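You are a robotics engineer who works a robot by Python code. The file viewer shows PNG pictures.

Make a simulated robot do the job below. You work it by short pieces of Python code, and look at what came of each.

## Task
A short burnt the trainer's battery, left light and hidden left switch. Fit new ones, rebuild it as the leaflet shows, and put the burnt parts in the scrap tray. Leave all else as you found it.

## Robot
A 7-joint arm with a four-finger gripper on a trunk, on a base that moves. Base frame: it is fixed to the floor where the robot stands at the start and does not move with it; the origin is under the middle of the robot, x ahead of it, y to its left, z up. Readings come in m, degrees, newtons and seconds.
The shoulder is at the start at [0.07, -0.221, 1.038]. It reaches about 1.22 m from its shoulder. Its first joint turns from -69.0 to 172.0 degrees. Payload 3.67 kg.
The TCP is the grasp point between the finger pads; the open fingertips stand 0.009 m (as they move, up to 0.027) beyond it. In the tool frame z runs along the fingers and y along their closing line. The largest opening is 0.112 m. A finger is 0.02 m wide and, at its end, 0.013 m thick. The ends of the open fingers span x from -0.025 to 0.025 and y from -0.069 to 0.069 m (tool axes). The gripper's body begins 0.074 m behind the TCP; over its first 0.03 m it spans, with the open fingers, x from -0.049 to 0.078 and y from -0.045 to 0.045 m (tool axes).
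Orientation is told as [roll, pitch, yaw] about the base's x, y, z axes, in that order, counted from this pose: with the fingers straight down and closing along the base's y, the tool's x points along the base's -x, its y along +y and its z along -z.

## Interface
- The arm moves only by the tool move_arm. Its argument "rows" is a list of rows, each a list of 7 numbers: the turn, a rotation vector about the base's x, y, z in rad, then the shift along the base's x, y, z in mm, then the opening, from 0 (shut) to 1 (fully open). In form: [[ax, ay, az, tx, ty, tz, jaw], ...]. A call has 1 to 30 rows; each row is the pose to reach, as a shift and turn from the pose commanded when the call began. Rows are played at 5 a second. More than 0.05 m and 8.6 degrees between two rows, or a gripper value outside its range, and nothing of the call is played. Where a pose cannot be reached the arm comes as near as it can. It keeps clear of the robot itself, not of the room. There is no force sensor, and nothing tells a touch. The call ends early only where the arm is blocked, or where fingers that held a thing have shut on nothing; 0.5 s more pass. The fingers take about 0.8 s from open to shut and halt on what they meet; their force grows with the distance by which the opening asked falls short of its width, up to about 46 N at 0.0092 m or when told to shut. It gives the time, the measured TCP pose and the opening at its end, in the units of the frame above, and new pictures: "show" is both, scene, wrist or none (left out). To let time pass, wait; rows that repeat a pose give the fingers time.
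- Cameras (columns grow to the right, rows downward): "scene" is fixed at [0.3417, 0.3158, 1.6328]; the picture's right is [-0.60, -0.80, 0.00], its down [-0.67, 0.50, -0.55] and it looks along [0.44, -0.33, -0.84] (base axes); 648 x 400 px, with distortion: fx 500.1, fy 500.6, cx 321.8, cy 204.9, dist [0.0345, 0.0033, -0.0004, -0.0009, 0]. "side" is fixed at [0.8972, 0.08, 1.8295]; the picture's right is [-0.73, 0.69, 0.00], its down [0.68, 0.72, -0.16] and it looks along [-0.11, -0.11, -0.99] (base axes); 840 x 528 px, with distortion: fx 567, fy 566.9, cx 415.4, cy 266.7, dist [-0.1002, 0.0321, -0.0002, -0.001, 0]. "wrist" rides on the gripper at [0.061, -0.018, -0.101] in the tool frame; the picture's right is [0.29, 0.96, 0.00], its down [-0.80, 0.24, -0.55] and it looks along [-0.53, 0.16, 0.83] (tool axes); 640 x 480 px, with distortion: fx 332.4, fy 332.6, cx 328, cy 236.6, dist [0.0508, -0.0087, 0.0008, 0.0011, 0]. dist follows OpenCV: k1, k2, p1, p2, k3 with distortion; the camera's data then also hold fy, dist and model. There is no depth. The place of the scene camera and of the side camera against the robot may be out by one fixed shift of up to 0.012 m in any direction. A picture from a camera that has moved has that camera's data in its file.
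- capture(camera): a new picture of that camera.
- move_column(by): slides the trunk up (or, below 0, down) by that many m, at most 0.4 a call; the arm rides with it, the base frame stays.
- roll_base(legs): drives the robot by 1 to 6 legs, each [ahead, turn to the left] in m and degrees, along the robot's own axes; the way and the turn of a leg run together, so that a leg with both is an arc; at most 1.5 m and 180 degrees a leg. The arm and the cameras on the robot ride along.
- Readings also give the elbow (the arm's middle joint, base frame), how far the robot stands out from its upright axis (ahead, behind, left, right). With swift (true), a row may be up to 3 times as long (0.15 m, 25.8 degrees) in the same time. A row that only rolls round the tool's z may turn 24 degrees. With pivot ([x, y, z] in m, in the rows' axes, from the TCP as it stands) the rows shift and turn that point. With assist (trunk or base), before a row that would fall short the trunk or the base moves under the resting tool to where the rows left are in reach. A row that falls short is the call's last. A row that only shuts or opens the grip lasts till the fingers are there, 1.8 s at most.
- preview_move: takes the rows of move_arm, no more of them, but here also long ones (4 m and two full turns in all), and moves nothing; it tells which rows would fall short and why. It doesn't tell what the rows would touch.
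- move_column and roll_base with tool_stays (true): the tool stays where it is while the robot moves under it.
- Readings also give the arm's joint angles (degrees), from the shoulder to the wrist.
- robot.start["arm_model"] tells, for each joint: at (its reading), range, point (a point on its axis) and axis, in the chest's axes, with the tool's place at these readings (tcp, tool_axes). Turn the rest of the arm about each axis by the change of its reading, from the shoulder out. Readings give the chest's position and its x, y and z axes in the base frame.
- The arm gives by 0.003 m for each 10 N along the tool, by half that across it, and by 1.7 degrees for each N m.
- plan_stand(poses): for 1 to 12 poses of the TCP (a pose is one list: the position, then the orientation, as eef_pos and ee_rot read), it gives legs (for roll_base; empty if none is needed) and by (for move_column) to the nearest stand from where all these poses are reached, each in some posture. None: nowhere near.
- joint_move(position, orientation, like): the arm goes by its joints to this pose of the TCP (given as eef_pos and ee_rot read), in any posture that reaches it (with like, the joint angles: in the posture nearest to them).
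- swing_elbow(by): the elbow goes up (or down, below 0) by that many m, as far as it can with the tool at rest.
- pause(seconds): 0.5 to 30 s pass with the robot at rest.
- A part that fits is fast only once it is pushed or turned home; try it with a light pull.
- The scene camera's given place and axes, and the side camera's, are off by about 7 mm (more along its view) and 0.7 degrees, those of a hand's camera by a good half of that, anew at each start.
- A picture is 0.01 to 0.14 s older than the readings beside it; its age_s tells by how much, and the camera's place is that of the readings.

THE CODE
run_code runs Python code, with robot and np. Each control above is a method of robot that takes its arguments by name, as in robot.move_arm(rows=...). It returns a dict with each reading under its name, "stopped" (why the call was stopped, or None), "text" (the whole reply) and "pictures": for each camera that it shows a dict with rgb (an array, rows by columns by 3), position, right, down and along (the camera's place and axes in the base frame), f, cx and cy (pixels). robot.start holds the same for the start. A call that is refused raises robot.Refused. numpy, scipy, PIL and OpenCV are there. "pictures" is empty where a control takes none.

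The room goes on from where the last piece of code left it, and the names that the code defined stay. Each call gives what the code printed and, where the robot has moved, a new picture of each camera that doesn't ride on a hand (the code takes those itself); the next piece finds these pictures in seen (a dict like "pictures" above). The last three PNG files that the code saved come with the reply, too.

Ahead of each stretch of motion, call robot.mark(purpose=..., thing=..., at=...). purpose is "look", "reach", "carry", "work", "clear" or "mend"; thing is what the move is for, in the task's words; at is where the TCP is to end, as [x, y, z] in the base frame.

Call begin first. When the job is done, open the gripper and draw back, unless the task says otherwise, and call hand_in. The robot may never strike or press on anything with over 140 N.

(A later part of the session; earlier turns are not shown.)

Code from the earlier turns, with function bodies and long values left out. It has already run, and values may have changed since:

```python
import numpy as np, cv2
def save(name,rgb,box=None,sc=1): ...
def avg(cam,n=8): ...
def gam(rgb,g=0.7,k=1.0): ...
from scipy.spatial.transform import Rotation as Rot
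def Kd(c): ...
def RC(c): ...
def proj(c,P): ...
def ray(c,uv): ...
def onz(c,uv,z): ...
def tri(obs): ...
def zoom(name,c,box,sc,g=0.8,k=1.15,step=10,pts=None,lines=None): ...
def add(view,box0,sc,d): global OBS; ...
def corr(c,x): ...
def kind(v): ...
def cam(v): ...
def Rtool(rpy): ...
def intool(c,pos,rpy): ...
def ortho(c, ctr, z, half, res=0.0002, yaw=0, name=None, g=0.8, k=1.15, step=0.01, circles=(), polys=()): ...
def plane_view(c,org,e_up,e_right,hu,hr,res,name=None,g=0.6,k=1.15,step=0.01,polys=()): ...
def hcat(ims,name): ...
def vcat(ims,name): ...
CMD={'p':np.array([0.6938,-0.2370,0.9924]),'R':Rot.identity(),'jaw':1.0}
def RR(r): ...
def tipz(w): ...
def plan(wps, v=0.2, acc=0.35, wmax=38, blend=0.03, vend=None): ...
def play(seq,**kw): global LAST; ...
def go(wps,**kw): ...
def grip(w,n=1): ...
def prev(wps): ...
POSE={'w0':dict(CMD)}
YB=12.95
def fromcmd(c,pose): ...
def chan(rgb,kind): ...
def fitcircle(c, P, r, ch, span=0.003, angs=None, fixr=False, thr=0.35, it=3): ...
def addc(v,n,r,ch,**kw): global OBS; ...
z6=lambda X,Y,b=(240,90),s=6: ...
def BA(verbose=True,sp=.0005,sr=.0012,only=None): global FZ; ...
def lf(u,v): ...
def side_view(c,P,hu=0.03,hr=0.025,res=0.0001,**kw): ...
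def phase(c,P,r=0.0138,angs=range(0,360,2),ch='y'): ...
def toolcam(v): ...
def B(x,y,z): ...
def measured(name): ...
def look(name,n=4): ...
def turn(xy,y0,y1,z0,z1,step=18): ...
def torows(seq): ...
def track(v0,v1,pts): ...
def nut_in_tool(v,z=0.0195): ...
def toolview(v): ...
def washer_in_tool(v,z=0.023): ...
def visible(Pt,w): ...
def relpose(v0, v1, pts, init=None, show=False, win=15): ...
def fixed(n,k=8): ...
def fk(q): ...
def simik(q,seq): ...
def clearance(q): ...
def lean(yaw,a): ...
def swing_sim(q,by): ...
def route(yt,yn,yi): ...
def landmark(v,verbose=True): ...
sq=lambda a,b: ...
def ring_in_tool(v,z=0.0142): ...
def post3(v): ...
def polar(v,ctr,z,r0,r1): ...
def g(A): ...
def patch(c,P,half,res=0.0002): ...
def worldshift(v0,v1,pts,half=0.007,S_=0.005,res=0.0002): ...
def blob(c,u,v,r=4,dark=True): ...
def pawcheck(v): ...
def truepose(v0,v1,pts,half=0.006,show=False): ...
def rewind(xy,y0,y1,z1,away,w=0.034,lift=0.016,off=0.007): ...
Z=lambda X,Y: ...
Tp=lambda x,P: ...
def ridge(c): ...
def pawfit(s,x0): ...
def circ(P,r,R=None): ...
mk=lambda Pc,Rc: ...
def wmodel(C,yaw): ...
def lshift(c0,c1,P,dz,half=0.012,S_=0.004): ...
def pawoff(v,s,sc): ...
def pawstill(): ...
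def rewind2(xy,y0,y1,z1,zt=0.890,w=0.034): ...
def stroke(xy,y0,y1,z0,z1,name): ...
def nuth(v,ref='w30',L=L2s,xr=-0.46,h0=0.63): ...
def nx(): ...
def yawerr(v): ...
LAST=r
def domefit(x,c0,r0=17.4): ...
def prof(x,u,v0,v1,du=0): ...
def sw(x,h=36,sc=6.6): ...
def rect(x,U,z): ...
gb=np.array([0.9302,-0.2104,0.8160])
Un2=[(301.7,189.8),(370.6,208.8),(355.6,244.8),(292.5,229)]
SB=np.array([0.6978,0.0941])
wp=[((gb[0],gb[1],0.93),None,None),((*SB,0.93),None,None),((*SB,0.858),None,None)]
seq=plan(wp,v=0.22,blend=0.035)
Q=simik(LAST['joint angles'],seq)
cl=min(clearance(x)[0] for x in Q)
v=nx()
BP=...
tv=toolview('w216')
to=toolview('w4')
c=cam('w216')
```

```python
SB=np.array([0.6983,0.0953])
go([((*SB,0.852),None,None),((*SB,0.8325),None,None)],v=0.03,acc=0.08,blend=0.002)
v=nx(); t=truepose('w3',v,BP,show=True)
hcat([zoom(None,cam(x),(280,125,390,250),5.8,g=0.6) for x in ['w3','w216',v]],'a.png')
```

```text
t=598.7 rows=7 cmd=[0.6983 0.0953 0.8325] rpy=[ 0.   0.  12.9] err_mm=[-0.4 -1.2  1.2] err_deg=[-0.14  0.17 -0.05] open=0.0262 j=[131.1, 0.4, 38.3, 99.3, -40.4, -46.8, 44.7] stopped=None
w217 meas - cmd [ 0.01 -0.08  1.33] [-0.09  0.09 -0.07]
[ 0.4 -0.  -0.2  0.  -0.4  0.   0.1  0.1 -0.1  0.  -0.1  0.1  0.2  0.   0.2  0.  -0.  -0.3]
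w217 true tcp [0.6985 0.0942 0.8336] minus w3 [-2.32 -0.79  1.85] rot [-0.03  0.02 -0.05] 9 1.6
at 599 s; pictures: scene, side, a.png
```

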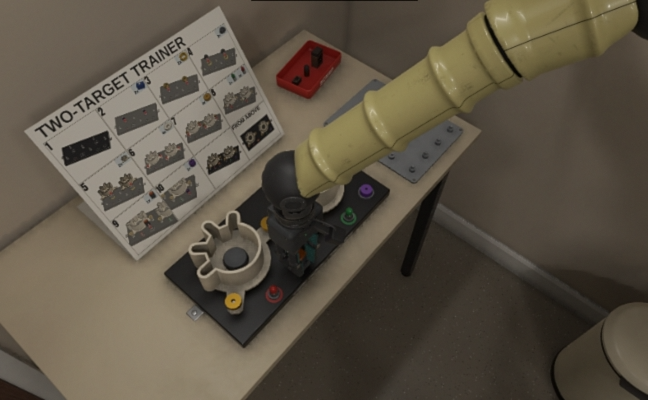

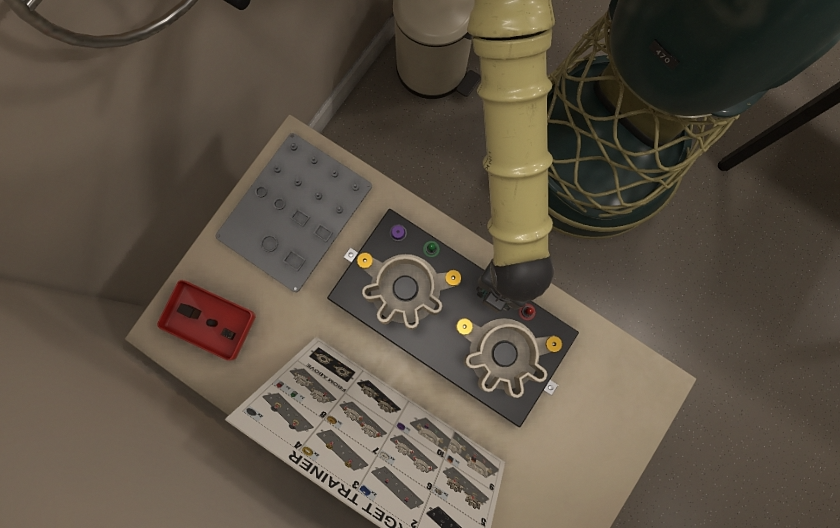

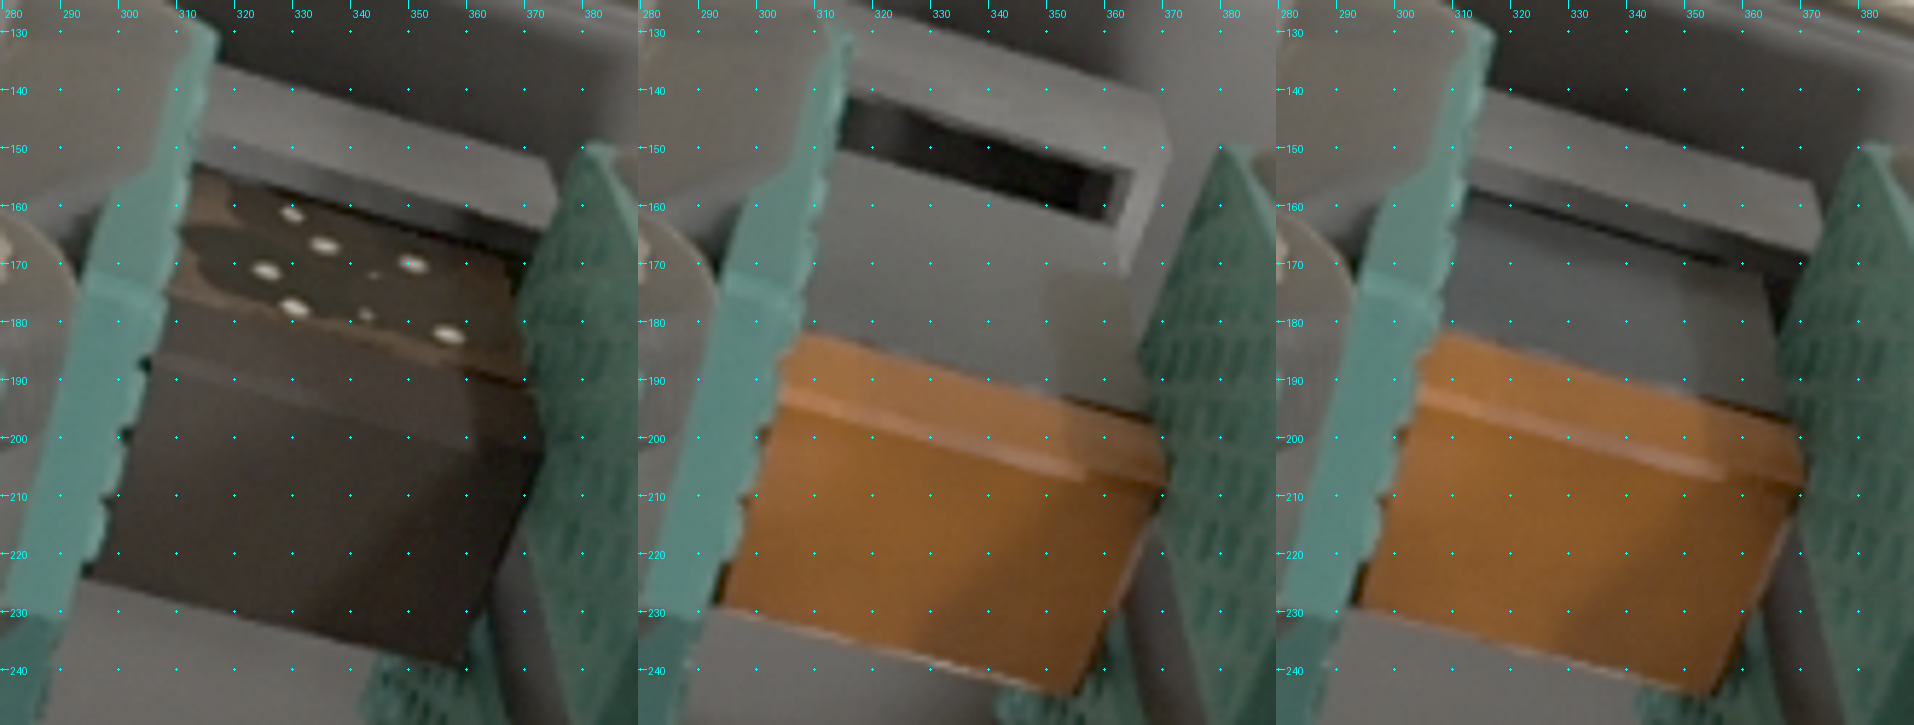

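```python
tgt=np.array([*SB,0.8255])
robot.mark(purpose='work',thing='new battery',at=tgt.tolist())
go([(tgt,None,None)],v=0.01,acc=0.05)
v=nx(); t=truepose('w3',v,BP,show=True)
hcat([zoom(None,cam(x),(280,125,390,250),5.8,g=0.6) for x in ['w3','w217',v]],'a.png')
```

```text
t=599.8 rows=5 cmd=[0.6983 0.0953 0.8255] rpy=[ 0.   0.  12.9] err_mm=[-0.6 -1.3  6.2] err_deg=[-0.02  0.1  -0.05] open=0.0262 j=[130.6, 0.8, 38.8, 99.4, -41.5, -47.0, 45.4] stopped=None
w218 meas - cmd [-0.39 -0.68  7.27] [-0.02  0.04 -0.1 ]
[-0.2 -0.1  0.3  0.2 -0.2 -0.1  0.3  0.   0.3  0.  -0.3 -0.3  0.   0.   0.1  0.3 -0.2 -0. ]
w218 true tcp [0.698  0.0938 0.8328] minus w3 [-2.85 -1.12  1.04] rot [-0.03  0.04 -0.06] 9 2.4
at 600 s; pictures: scene, side, a.png
```

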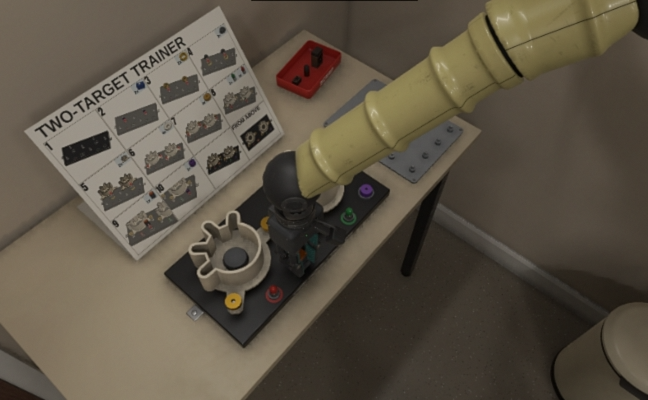

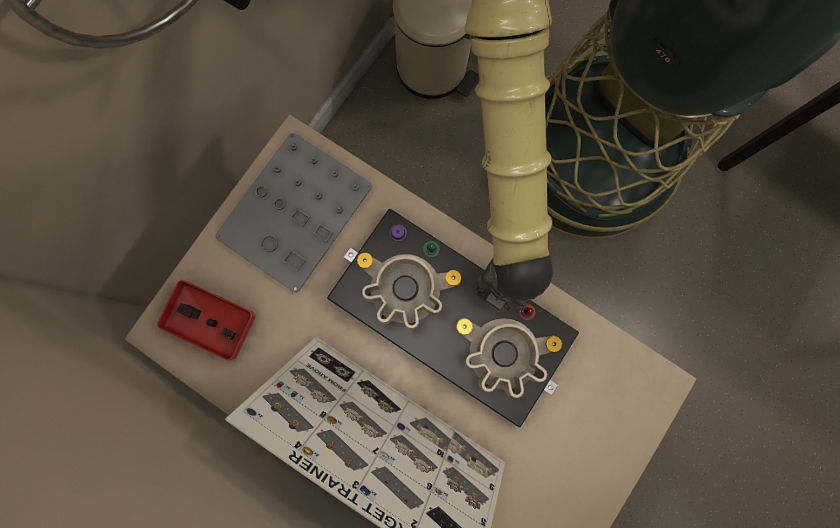

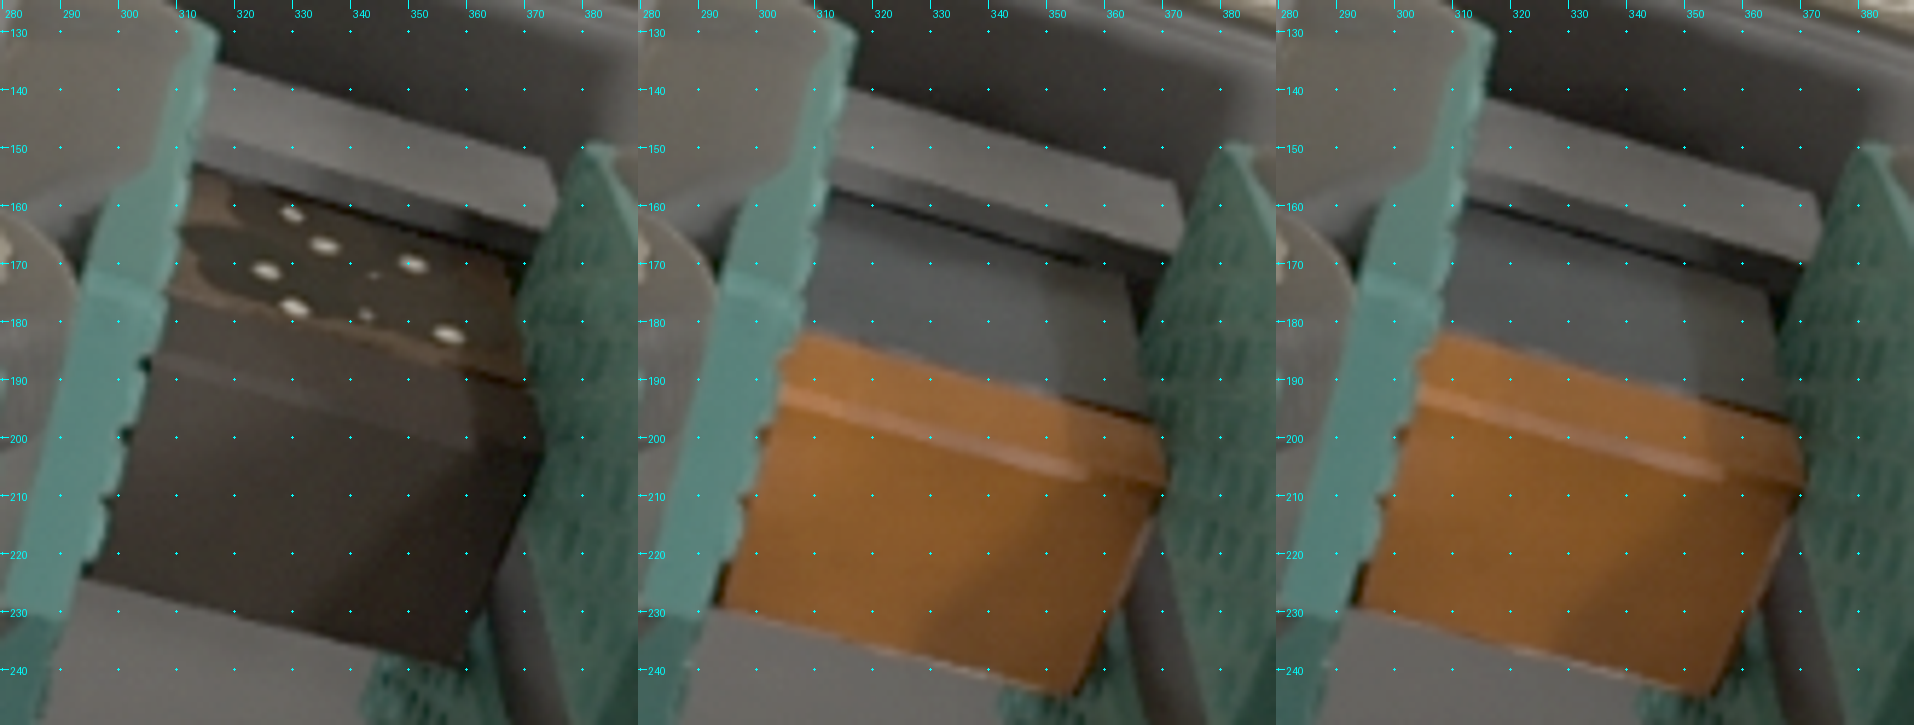

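```python
tgt=np.array([*SB,0.8326])
robot.mark(purpose='work',thing='new battery',at=tgt.tolist())
go([(tgt,None,None)],v=0.012,acc=0.04)
v=nx(); t=truepose('w3',v,BP,show=True)
c=cam('w218'); c3=cam('w3')
BP2=[(*np.round(np.ravel(proj(c,onz(c3,np.array(p[:2],float),p[2])))).astype(int),p[2]) for p in BP]+[(372,158,0.7812)]
truepose('w218',v,BP2,show=True)
hcat([zoom(None,cam(x),(280,125,390,250),5.8,g=0.6) for x in ['w217','w218',v]],'a.png')
```

```text
t=601.0 rows=5 cmd=[0.6983 0.0953 0.8326] rpy=[ 0.   0.  12.9] err_mm=[-0.6 -1.3 -0.9] err_deg=[-0.12  0.08 -0.15] open=0.0262 j=[130.8, 0.8, 38.8, 99.5, -41.4, -46.9, 45.4] stopped=None
w219 meas - cmd [-0.41 -0.75  0.17] [-0.07  0.03 -0.15]
[-0.1 -0.1  0.4  0.2 -0.8 -0.   0.4 -0.   0.1 -0.1 -0.2 -0.2  0.   0.1  0.1  0.2 -0.1 -0. ]
w219 true tcp [0.698  0.094  0.8328] minus w3 [-2.88 -1.02  1.02] rot [-0.03  0.05 -0.07] 9 3.1
[ 0.1 -0.   0.1 -0.   0.  -0.  -0.  -0.1 -0.2 -0.1  0.1  0.1  0.1  0.1  0.   0.  -0.   0.4 -0.2 -0.2]
w219 true tcp [0.6979 0.0947 0.8327] minus w218 [ 0.01  0.07 -0.04] rot [-0.01 -0.01 -0.03] 10 0.9
at 601 s; pictures: scene, side, a.png
```

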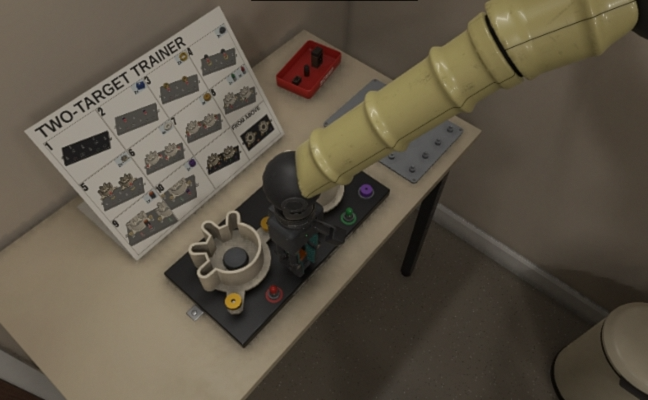

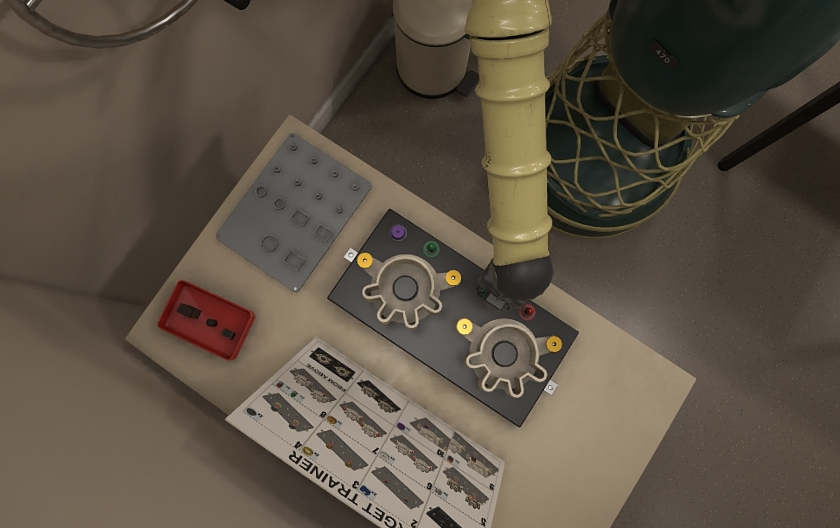

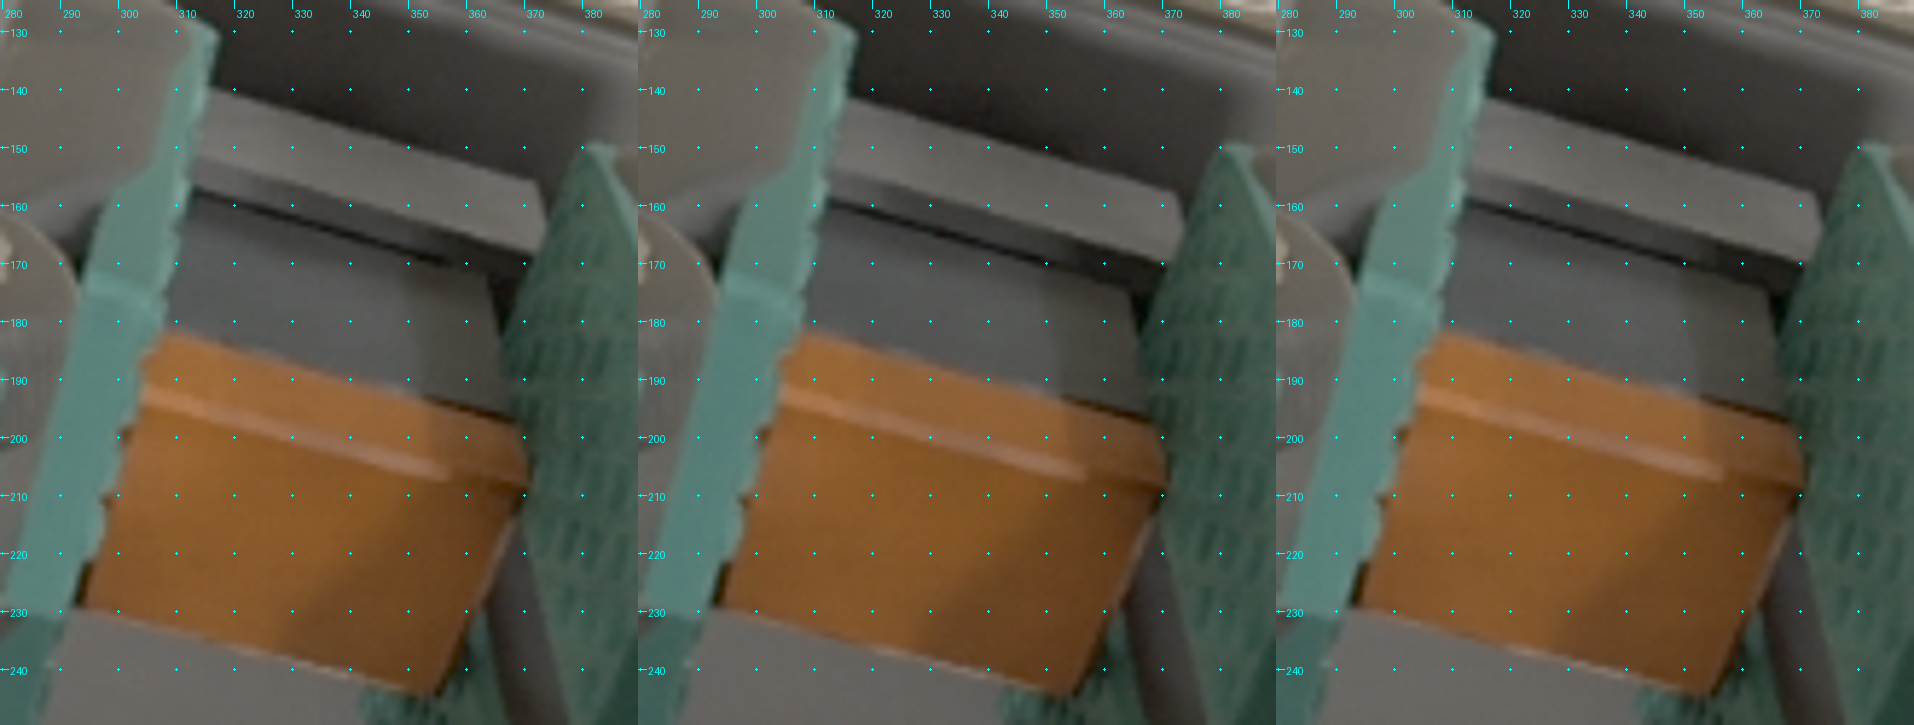

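```python
play([(np.array([*SB,0.8331]),CMD['R'],CMD['jaw'])])
v=nx(); t=truepose('w3',v,BP)
truepose('w218',v,BP2,show=True)
```

```text
t=601.3 rows=1 cmd=[0.6983 0.0953 0.8331] rpy=[ 0.   0.  12.9] err_mm=[-0.6 -1.3 -1.4] err_deg=[-0.12  0.08 -0.15] open=0.0262 j=[130.8, 0.8, 38.8, 99.5, -41.4, -46.9, 45.4] stopped=None
w220 meas - cmd [-0.41 -0.74 -0.33] [-0.07  0.03 -0.15]
w220 true tcp [0.698  0.0939 0.8328] minus w3 [-2.86 -1.05  1.02] rot [-0.04  0.03 -0.07] 9 2.9
[ 0.1 -0.   0.1 -0.   0.  -0.  -0.  -0.1 -0.2 -0.1  0.1  0.1  0.1  0.1  0.   0.  -0.   0.4 -0.2 -0.2]
w220 true tcp [0.6979 0.0947 0.8327] minus w218 [ 0.02  0.07 -0.04] rot [-0.01 -0.01 -0.03] 10 0.9
at 601 s; pictures: scene, side
```

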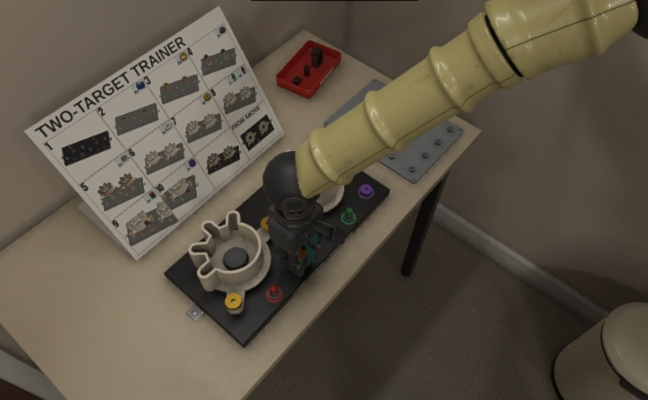

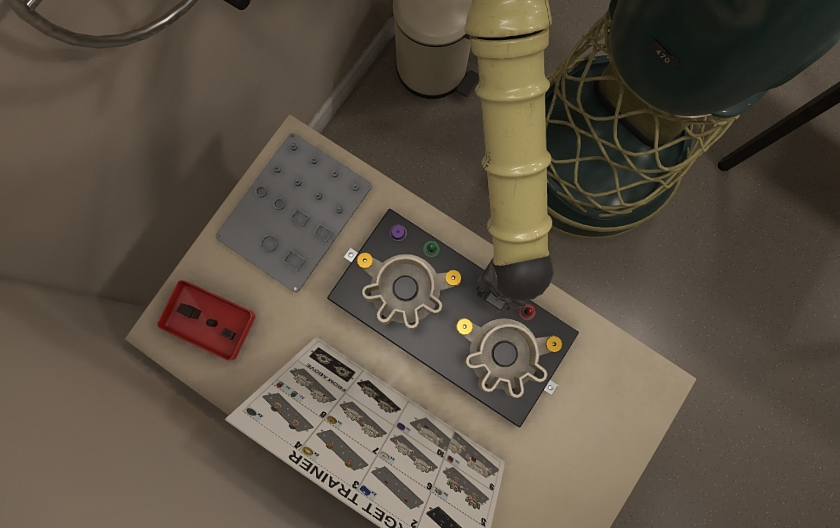

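```python
LAST=robot.pause(seconds=0.5); print(LAST['clock'],LAST['eef_pos'],LAST['opening'])
v=nx(); t=truepose('w3',v,BP)
truepose('w218',v,BP2,show=True)
```

```text
601.8 [0.6977, 0.094, 0.8317] 0.0262
w221 meas - cmd [-0.41 -0.74 -0.33] [-0.06  0.03 -0.15]
w221 true tcp [0.698  0.094  0.8328] minus w3 [-2.88 -1.02  1.02] rot [-0.03  0.05 -0.07] 9 3.1
[ 0.1 -0.   0.1 -0.   0.  -0.  -0.  -0.1 -0.2 -0.1  0.1  0.1  0.1  0.1  0.   0.  -0.   0.4 -0.2 -0.2]
w221 true tcp [0.6979 0.0947 0.8327] minus w218 [ 0.02  0.07 -0.04] rot [-0.01 -0.01 -0.03] 10 0.9
at 602 s; pictures: scene, side
```

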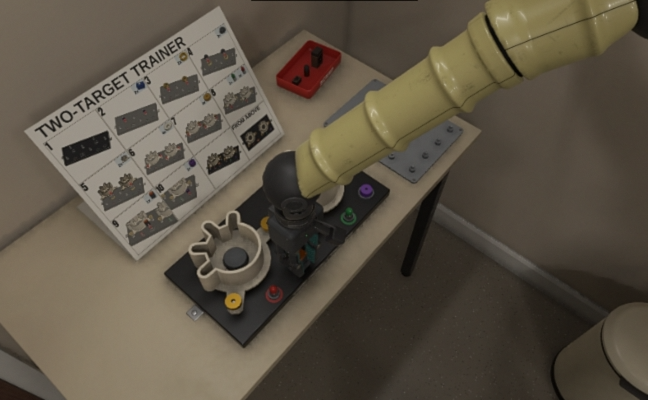

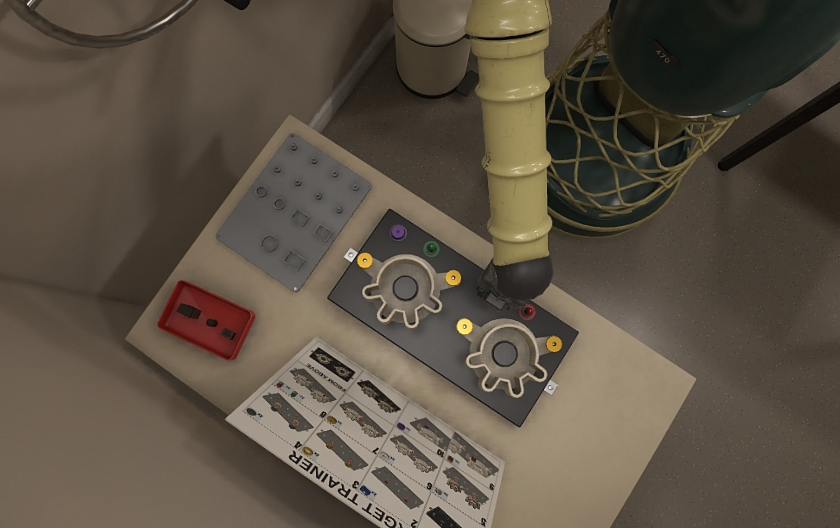

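```python
robot.mark(purpose='clear',thing='new battery',at=[0.6979,0.095,0.92])
a=np.array([0.6979,0.0950,0.8306]); R_=CMD['R']
play([(a,R_,CMD['jaw']),(a-[0,0,0.0003],R_,CMD['jaw']),(a-[0,0,0.0003],R_,0.042/0.112)])
v=nx(); t=truepose('w3',v,BP); truepose('w218',v,BP2)
hcat([zoom(None,cam(x),(275,125,390,255),8,g=0.6) for x in ['w2',v]],'a.png')
hcat([zoom(None,cam(x),(0,0,640,480),1.5,g=0.7,step=50) for x in ['w2',v]],'b.png')
hcat([zoom(None,cam(x),(430,160,640,365),4.5,g=0.7,step=20) for x in ['w3','w221']],'c.png')
```

```text
t=602.7 rows=3 cmd=[0.6979 0.095  0.8303] rpy=[ 0.   0.  12.9] err_mm=[-0.6 -0.8  0. ] err_deg=[ 0.02 -0.1  -0.05] open=0.0417 j=[130.7, 0.8, 38.6, 99.6, -41.4, -46.6, 45.4] stopped=None
w222 meas - cmd [ 0.37 -0.95  0.29] [ 0.01 -0.08 -0.1 ]
w222 true tcp [0.6981 0.0938 0.831 ] minus w3 [-2.7  -1.22 -0.76] rot [-0.    0.05 -0.08] 9 2.6
w222 true tcp [0.6981 0.0945 0.831 ] minus w218 [ 0.18 -0.1  -1.77] rot [ 0.03 -0.04 -0.  ] 9 1.2
at 603 s; pictures: scene, side, a.png, b.png, c.png
```

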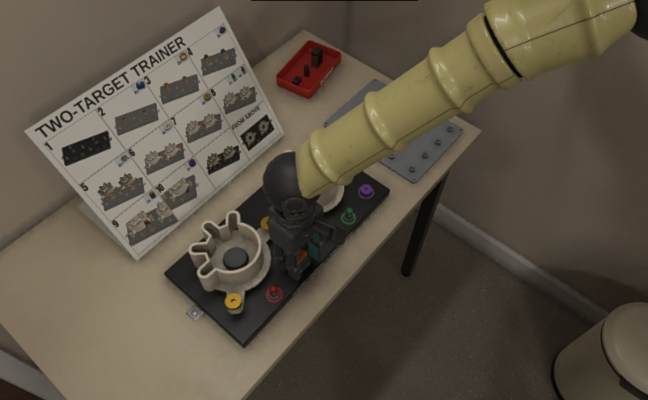

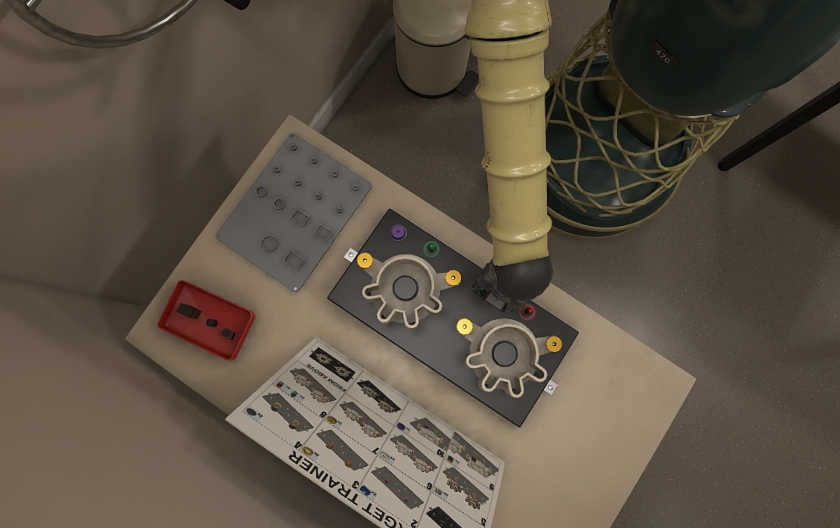

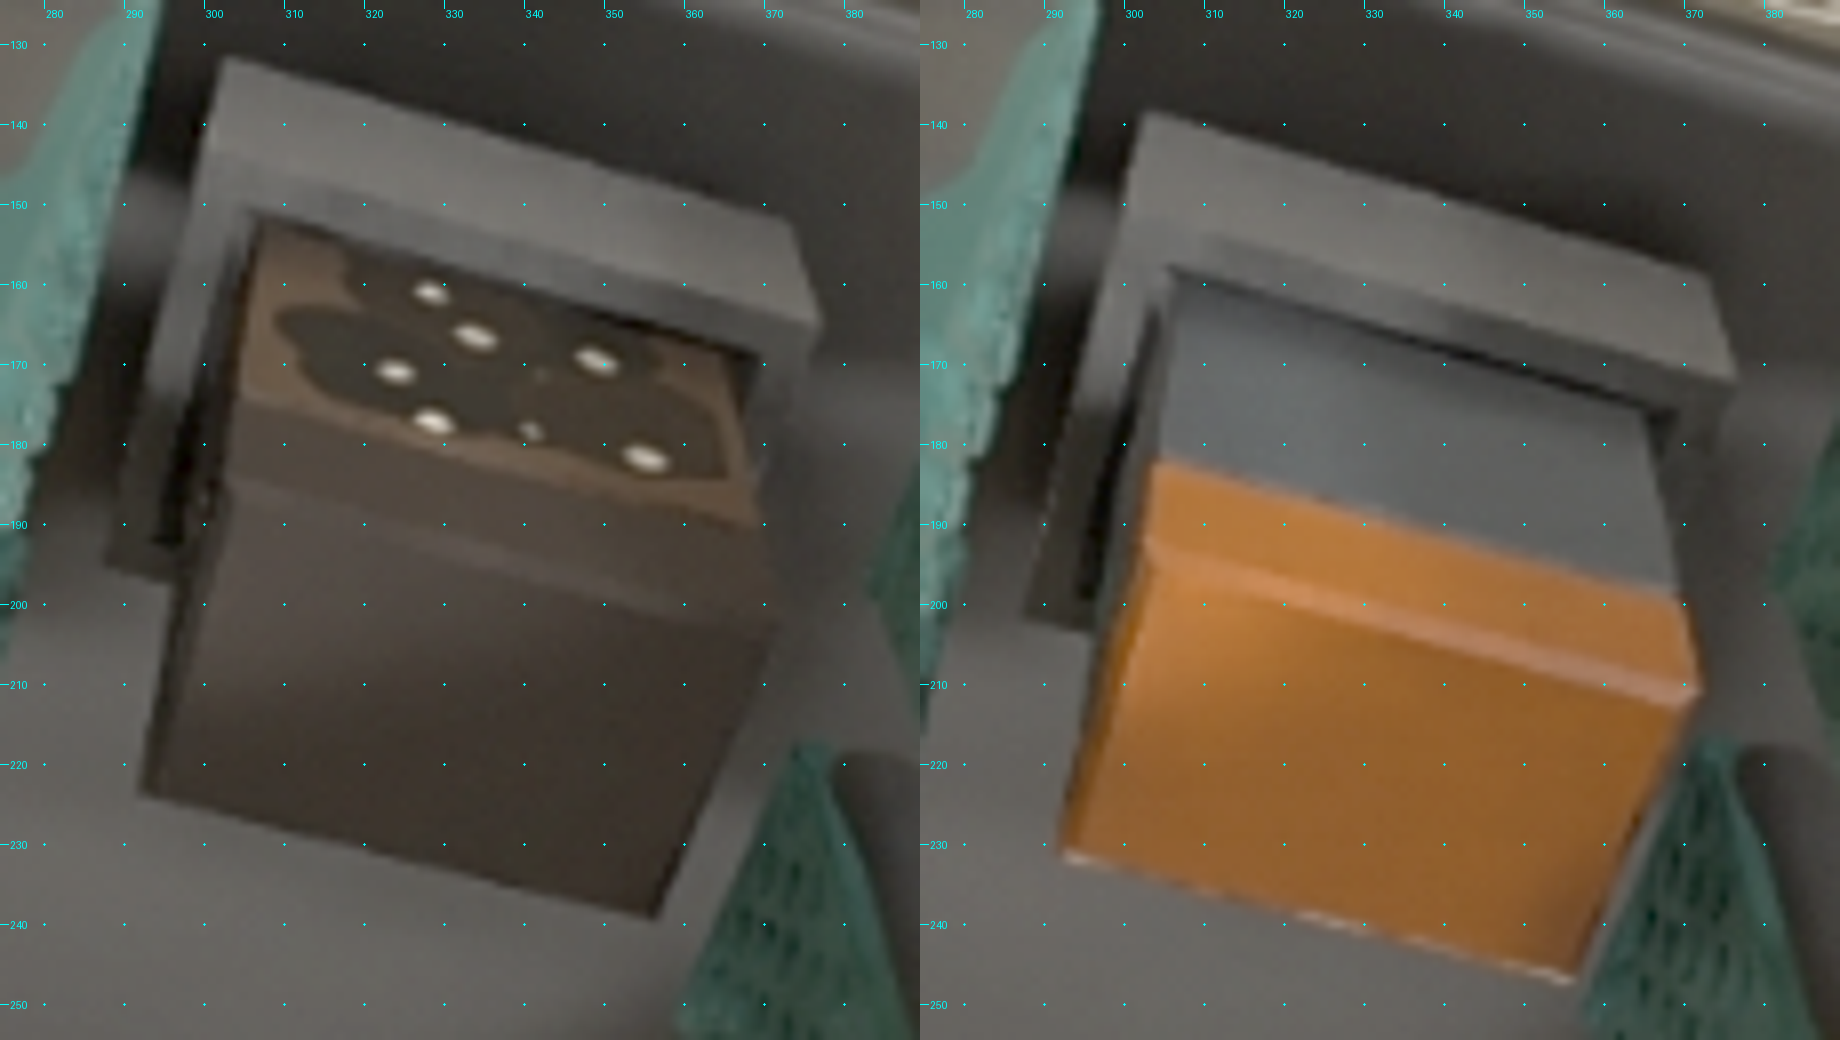

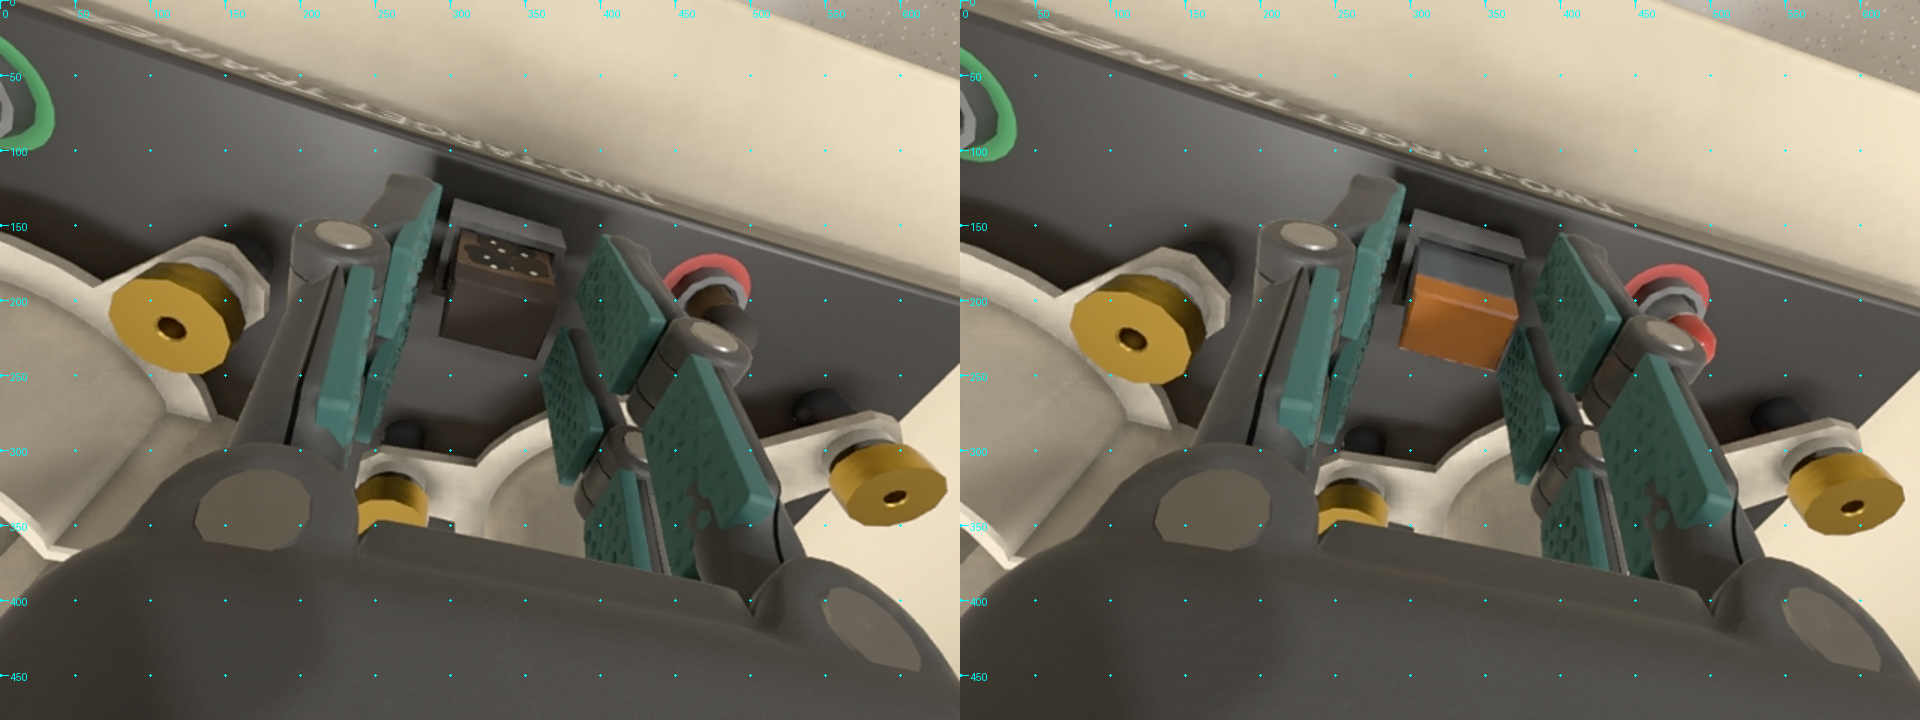

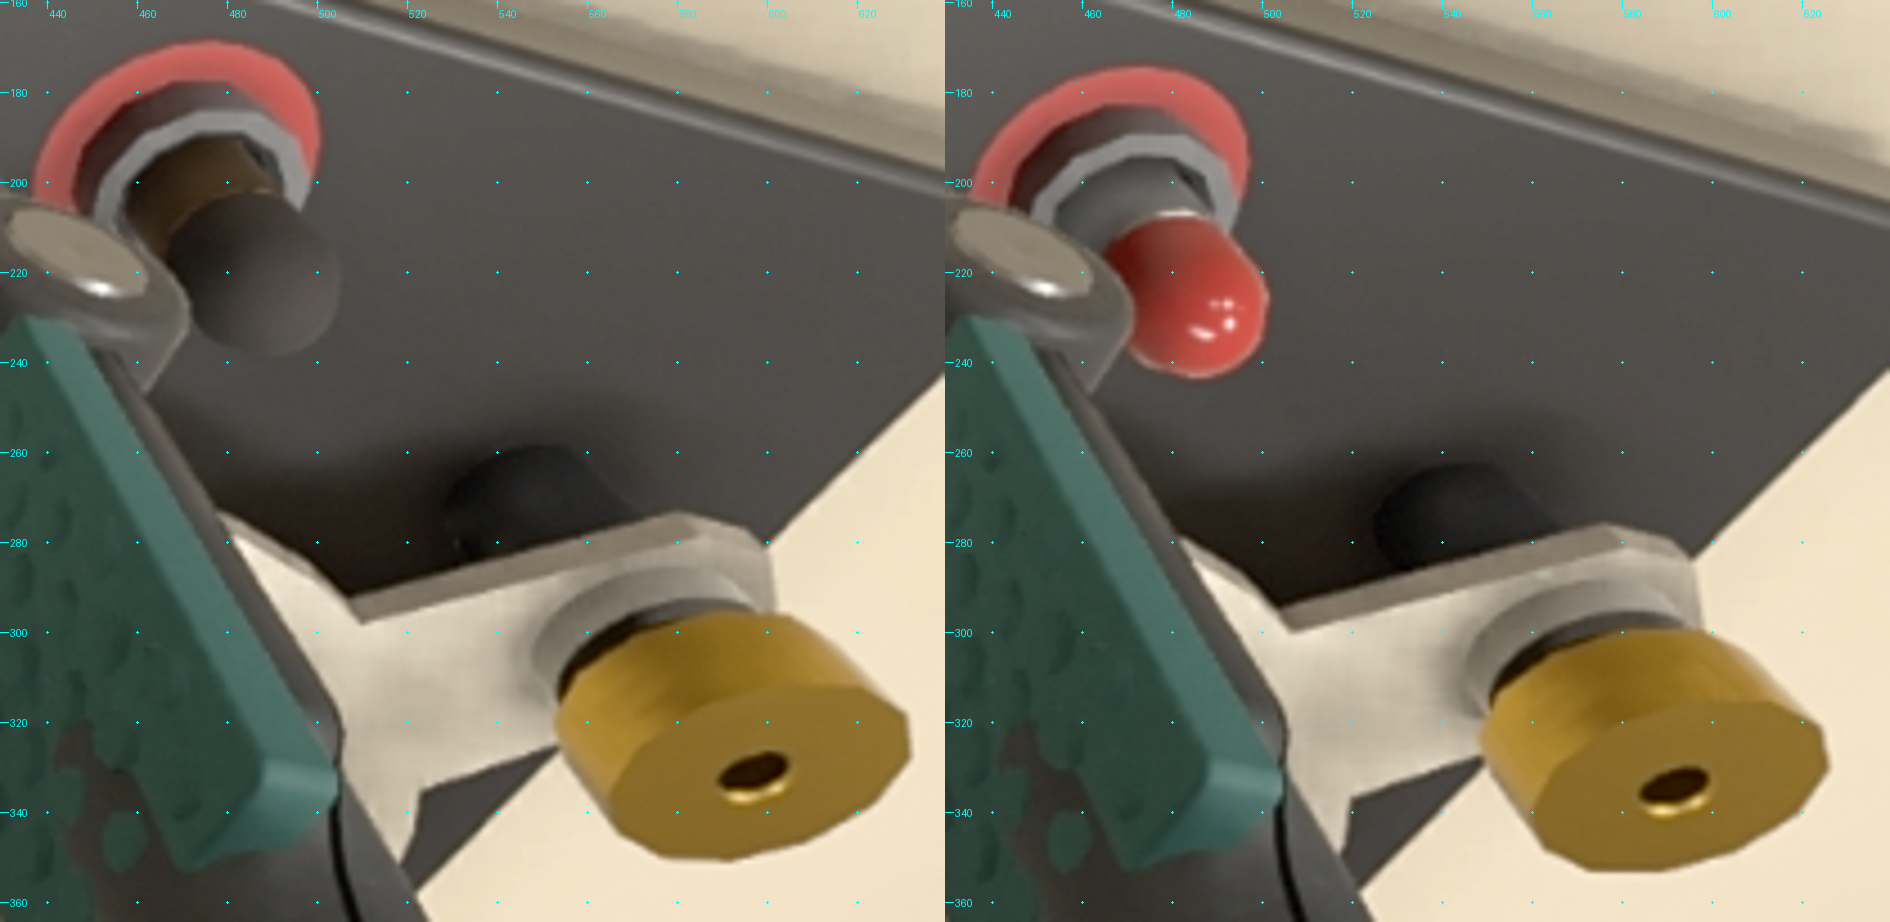

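```python
end=np.array([0.60,0.02,1.0])
wp=[((0.6979,0.095,0.90),None,None),(end,None,0.09)]
seq=plan(wp,v=0.18,blend=0.025)
Q=simik(LAST['joint angles'],seq); print(min(clearance(x)[0] for x in Q),np.round(Q[-1]))
robot.mark(purpose='clear',thing='new battery',at=end.tolist())
play(seq)
c=fixed('side',4); c2=fixed('scene',4)
hcat([zoom(None,cam('sd'),(120,100,620,460),1.9,step=100),zoom(None,c,(120,100,620,460),1.9,step=100)],'a.png')
hcat([zoom(None,cam('sc'),(20,0,490,360),2,step=100),zoom(None,c2,(20,0,490,360),2,step=100)],'b.png')
v=nx(); zoom('c.png',cam(v),(0,0,640,480),2.4,g=0.8,step=100)
```

```text
0.4553785189148323 [149.  14.  43. 114. -37. -56.  44.]
t=605.1 rows=9 cmd=[0.6  0.02 1.  ] rpy=[ 0.   0.  12.9] err_mm=[-1.  -1.4  0.8] err_deg=[-0.04  0.19  0.05] open=0.0907 j=[148.9, 13.3, 42.6, 113.8, -36.7, -55.9, 44.3] stopped=None
w223 meas - cmd [-1.03 -0.99  1.24] [-0.06  0.1   0.04]
at 605 s; pictures: scene, side, a.png, b.png, c.png
```

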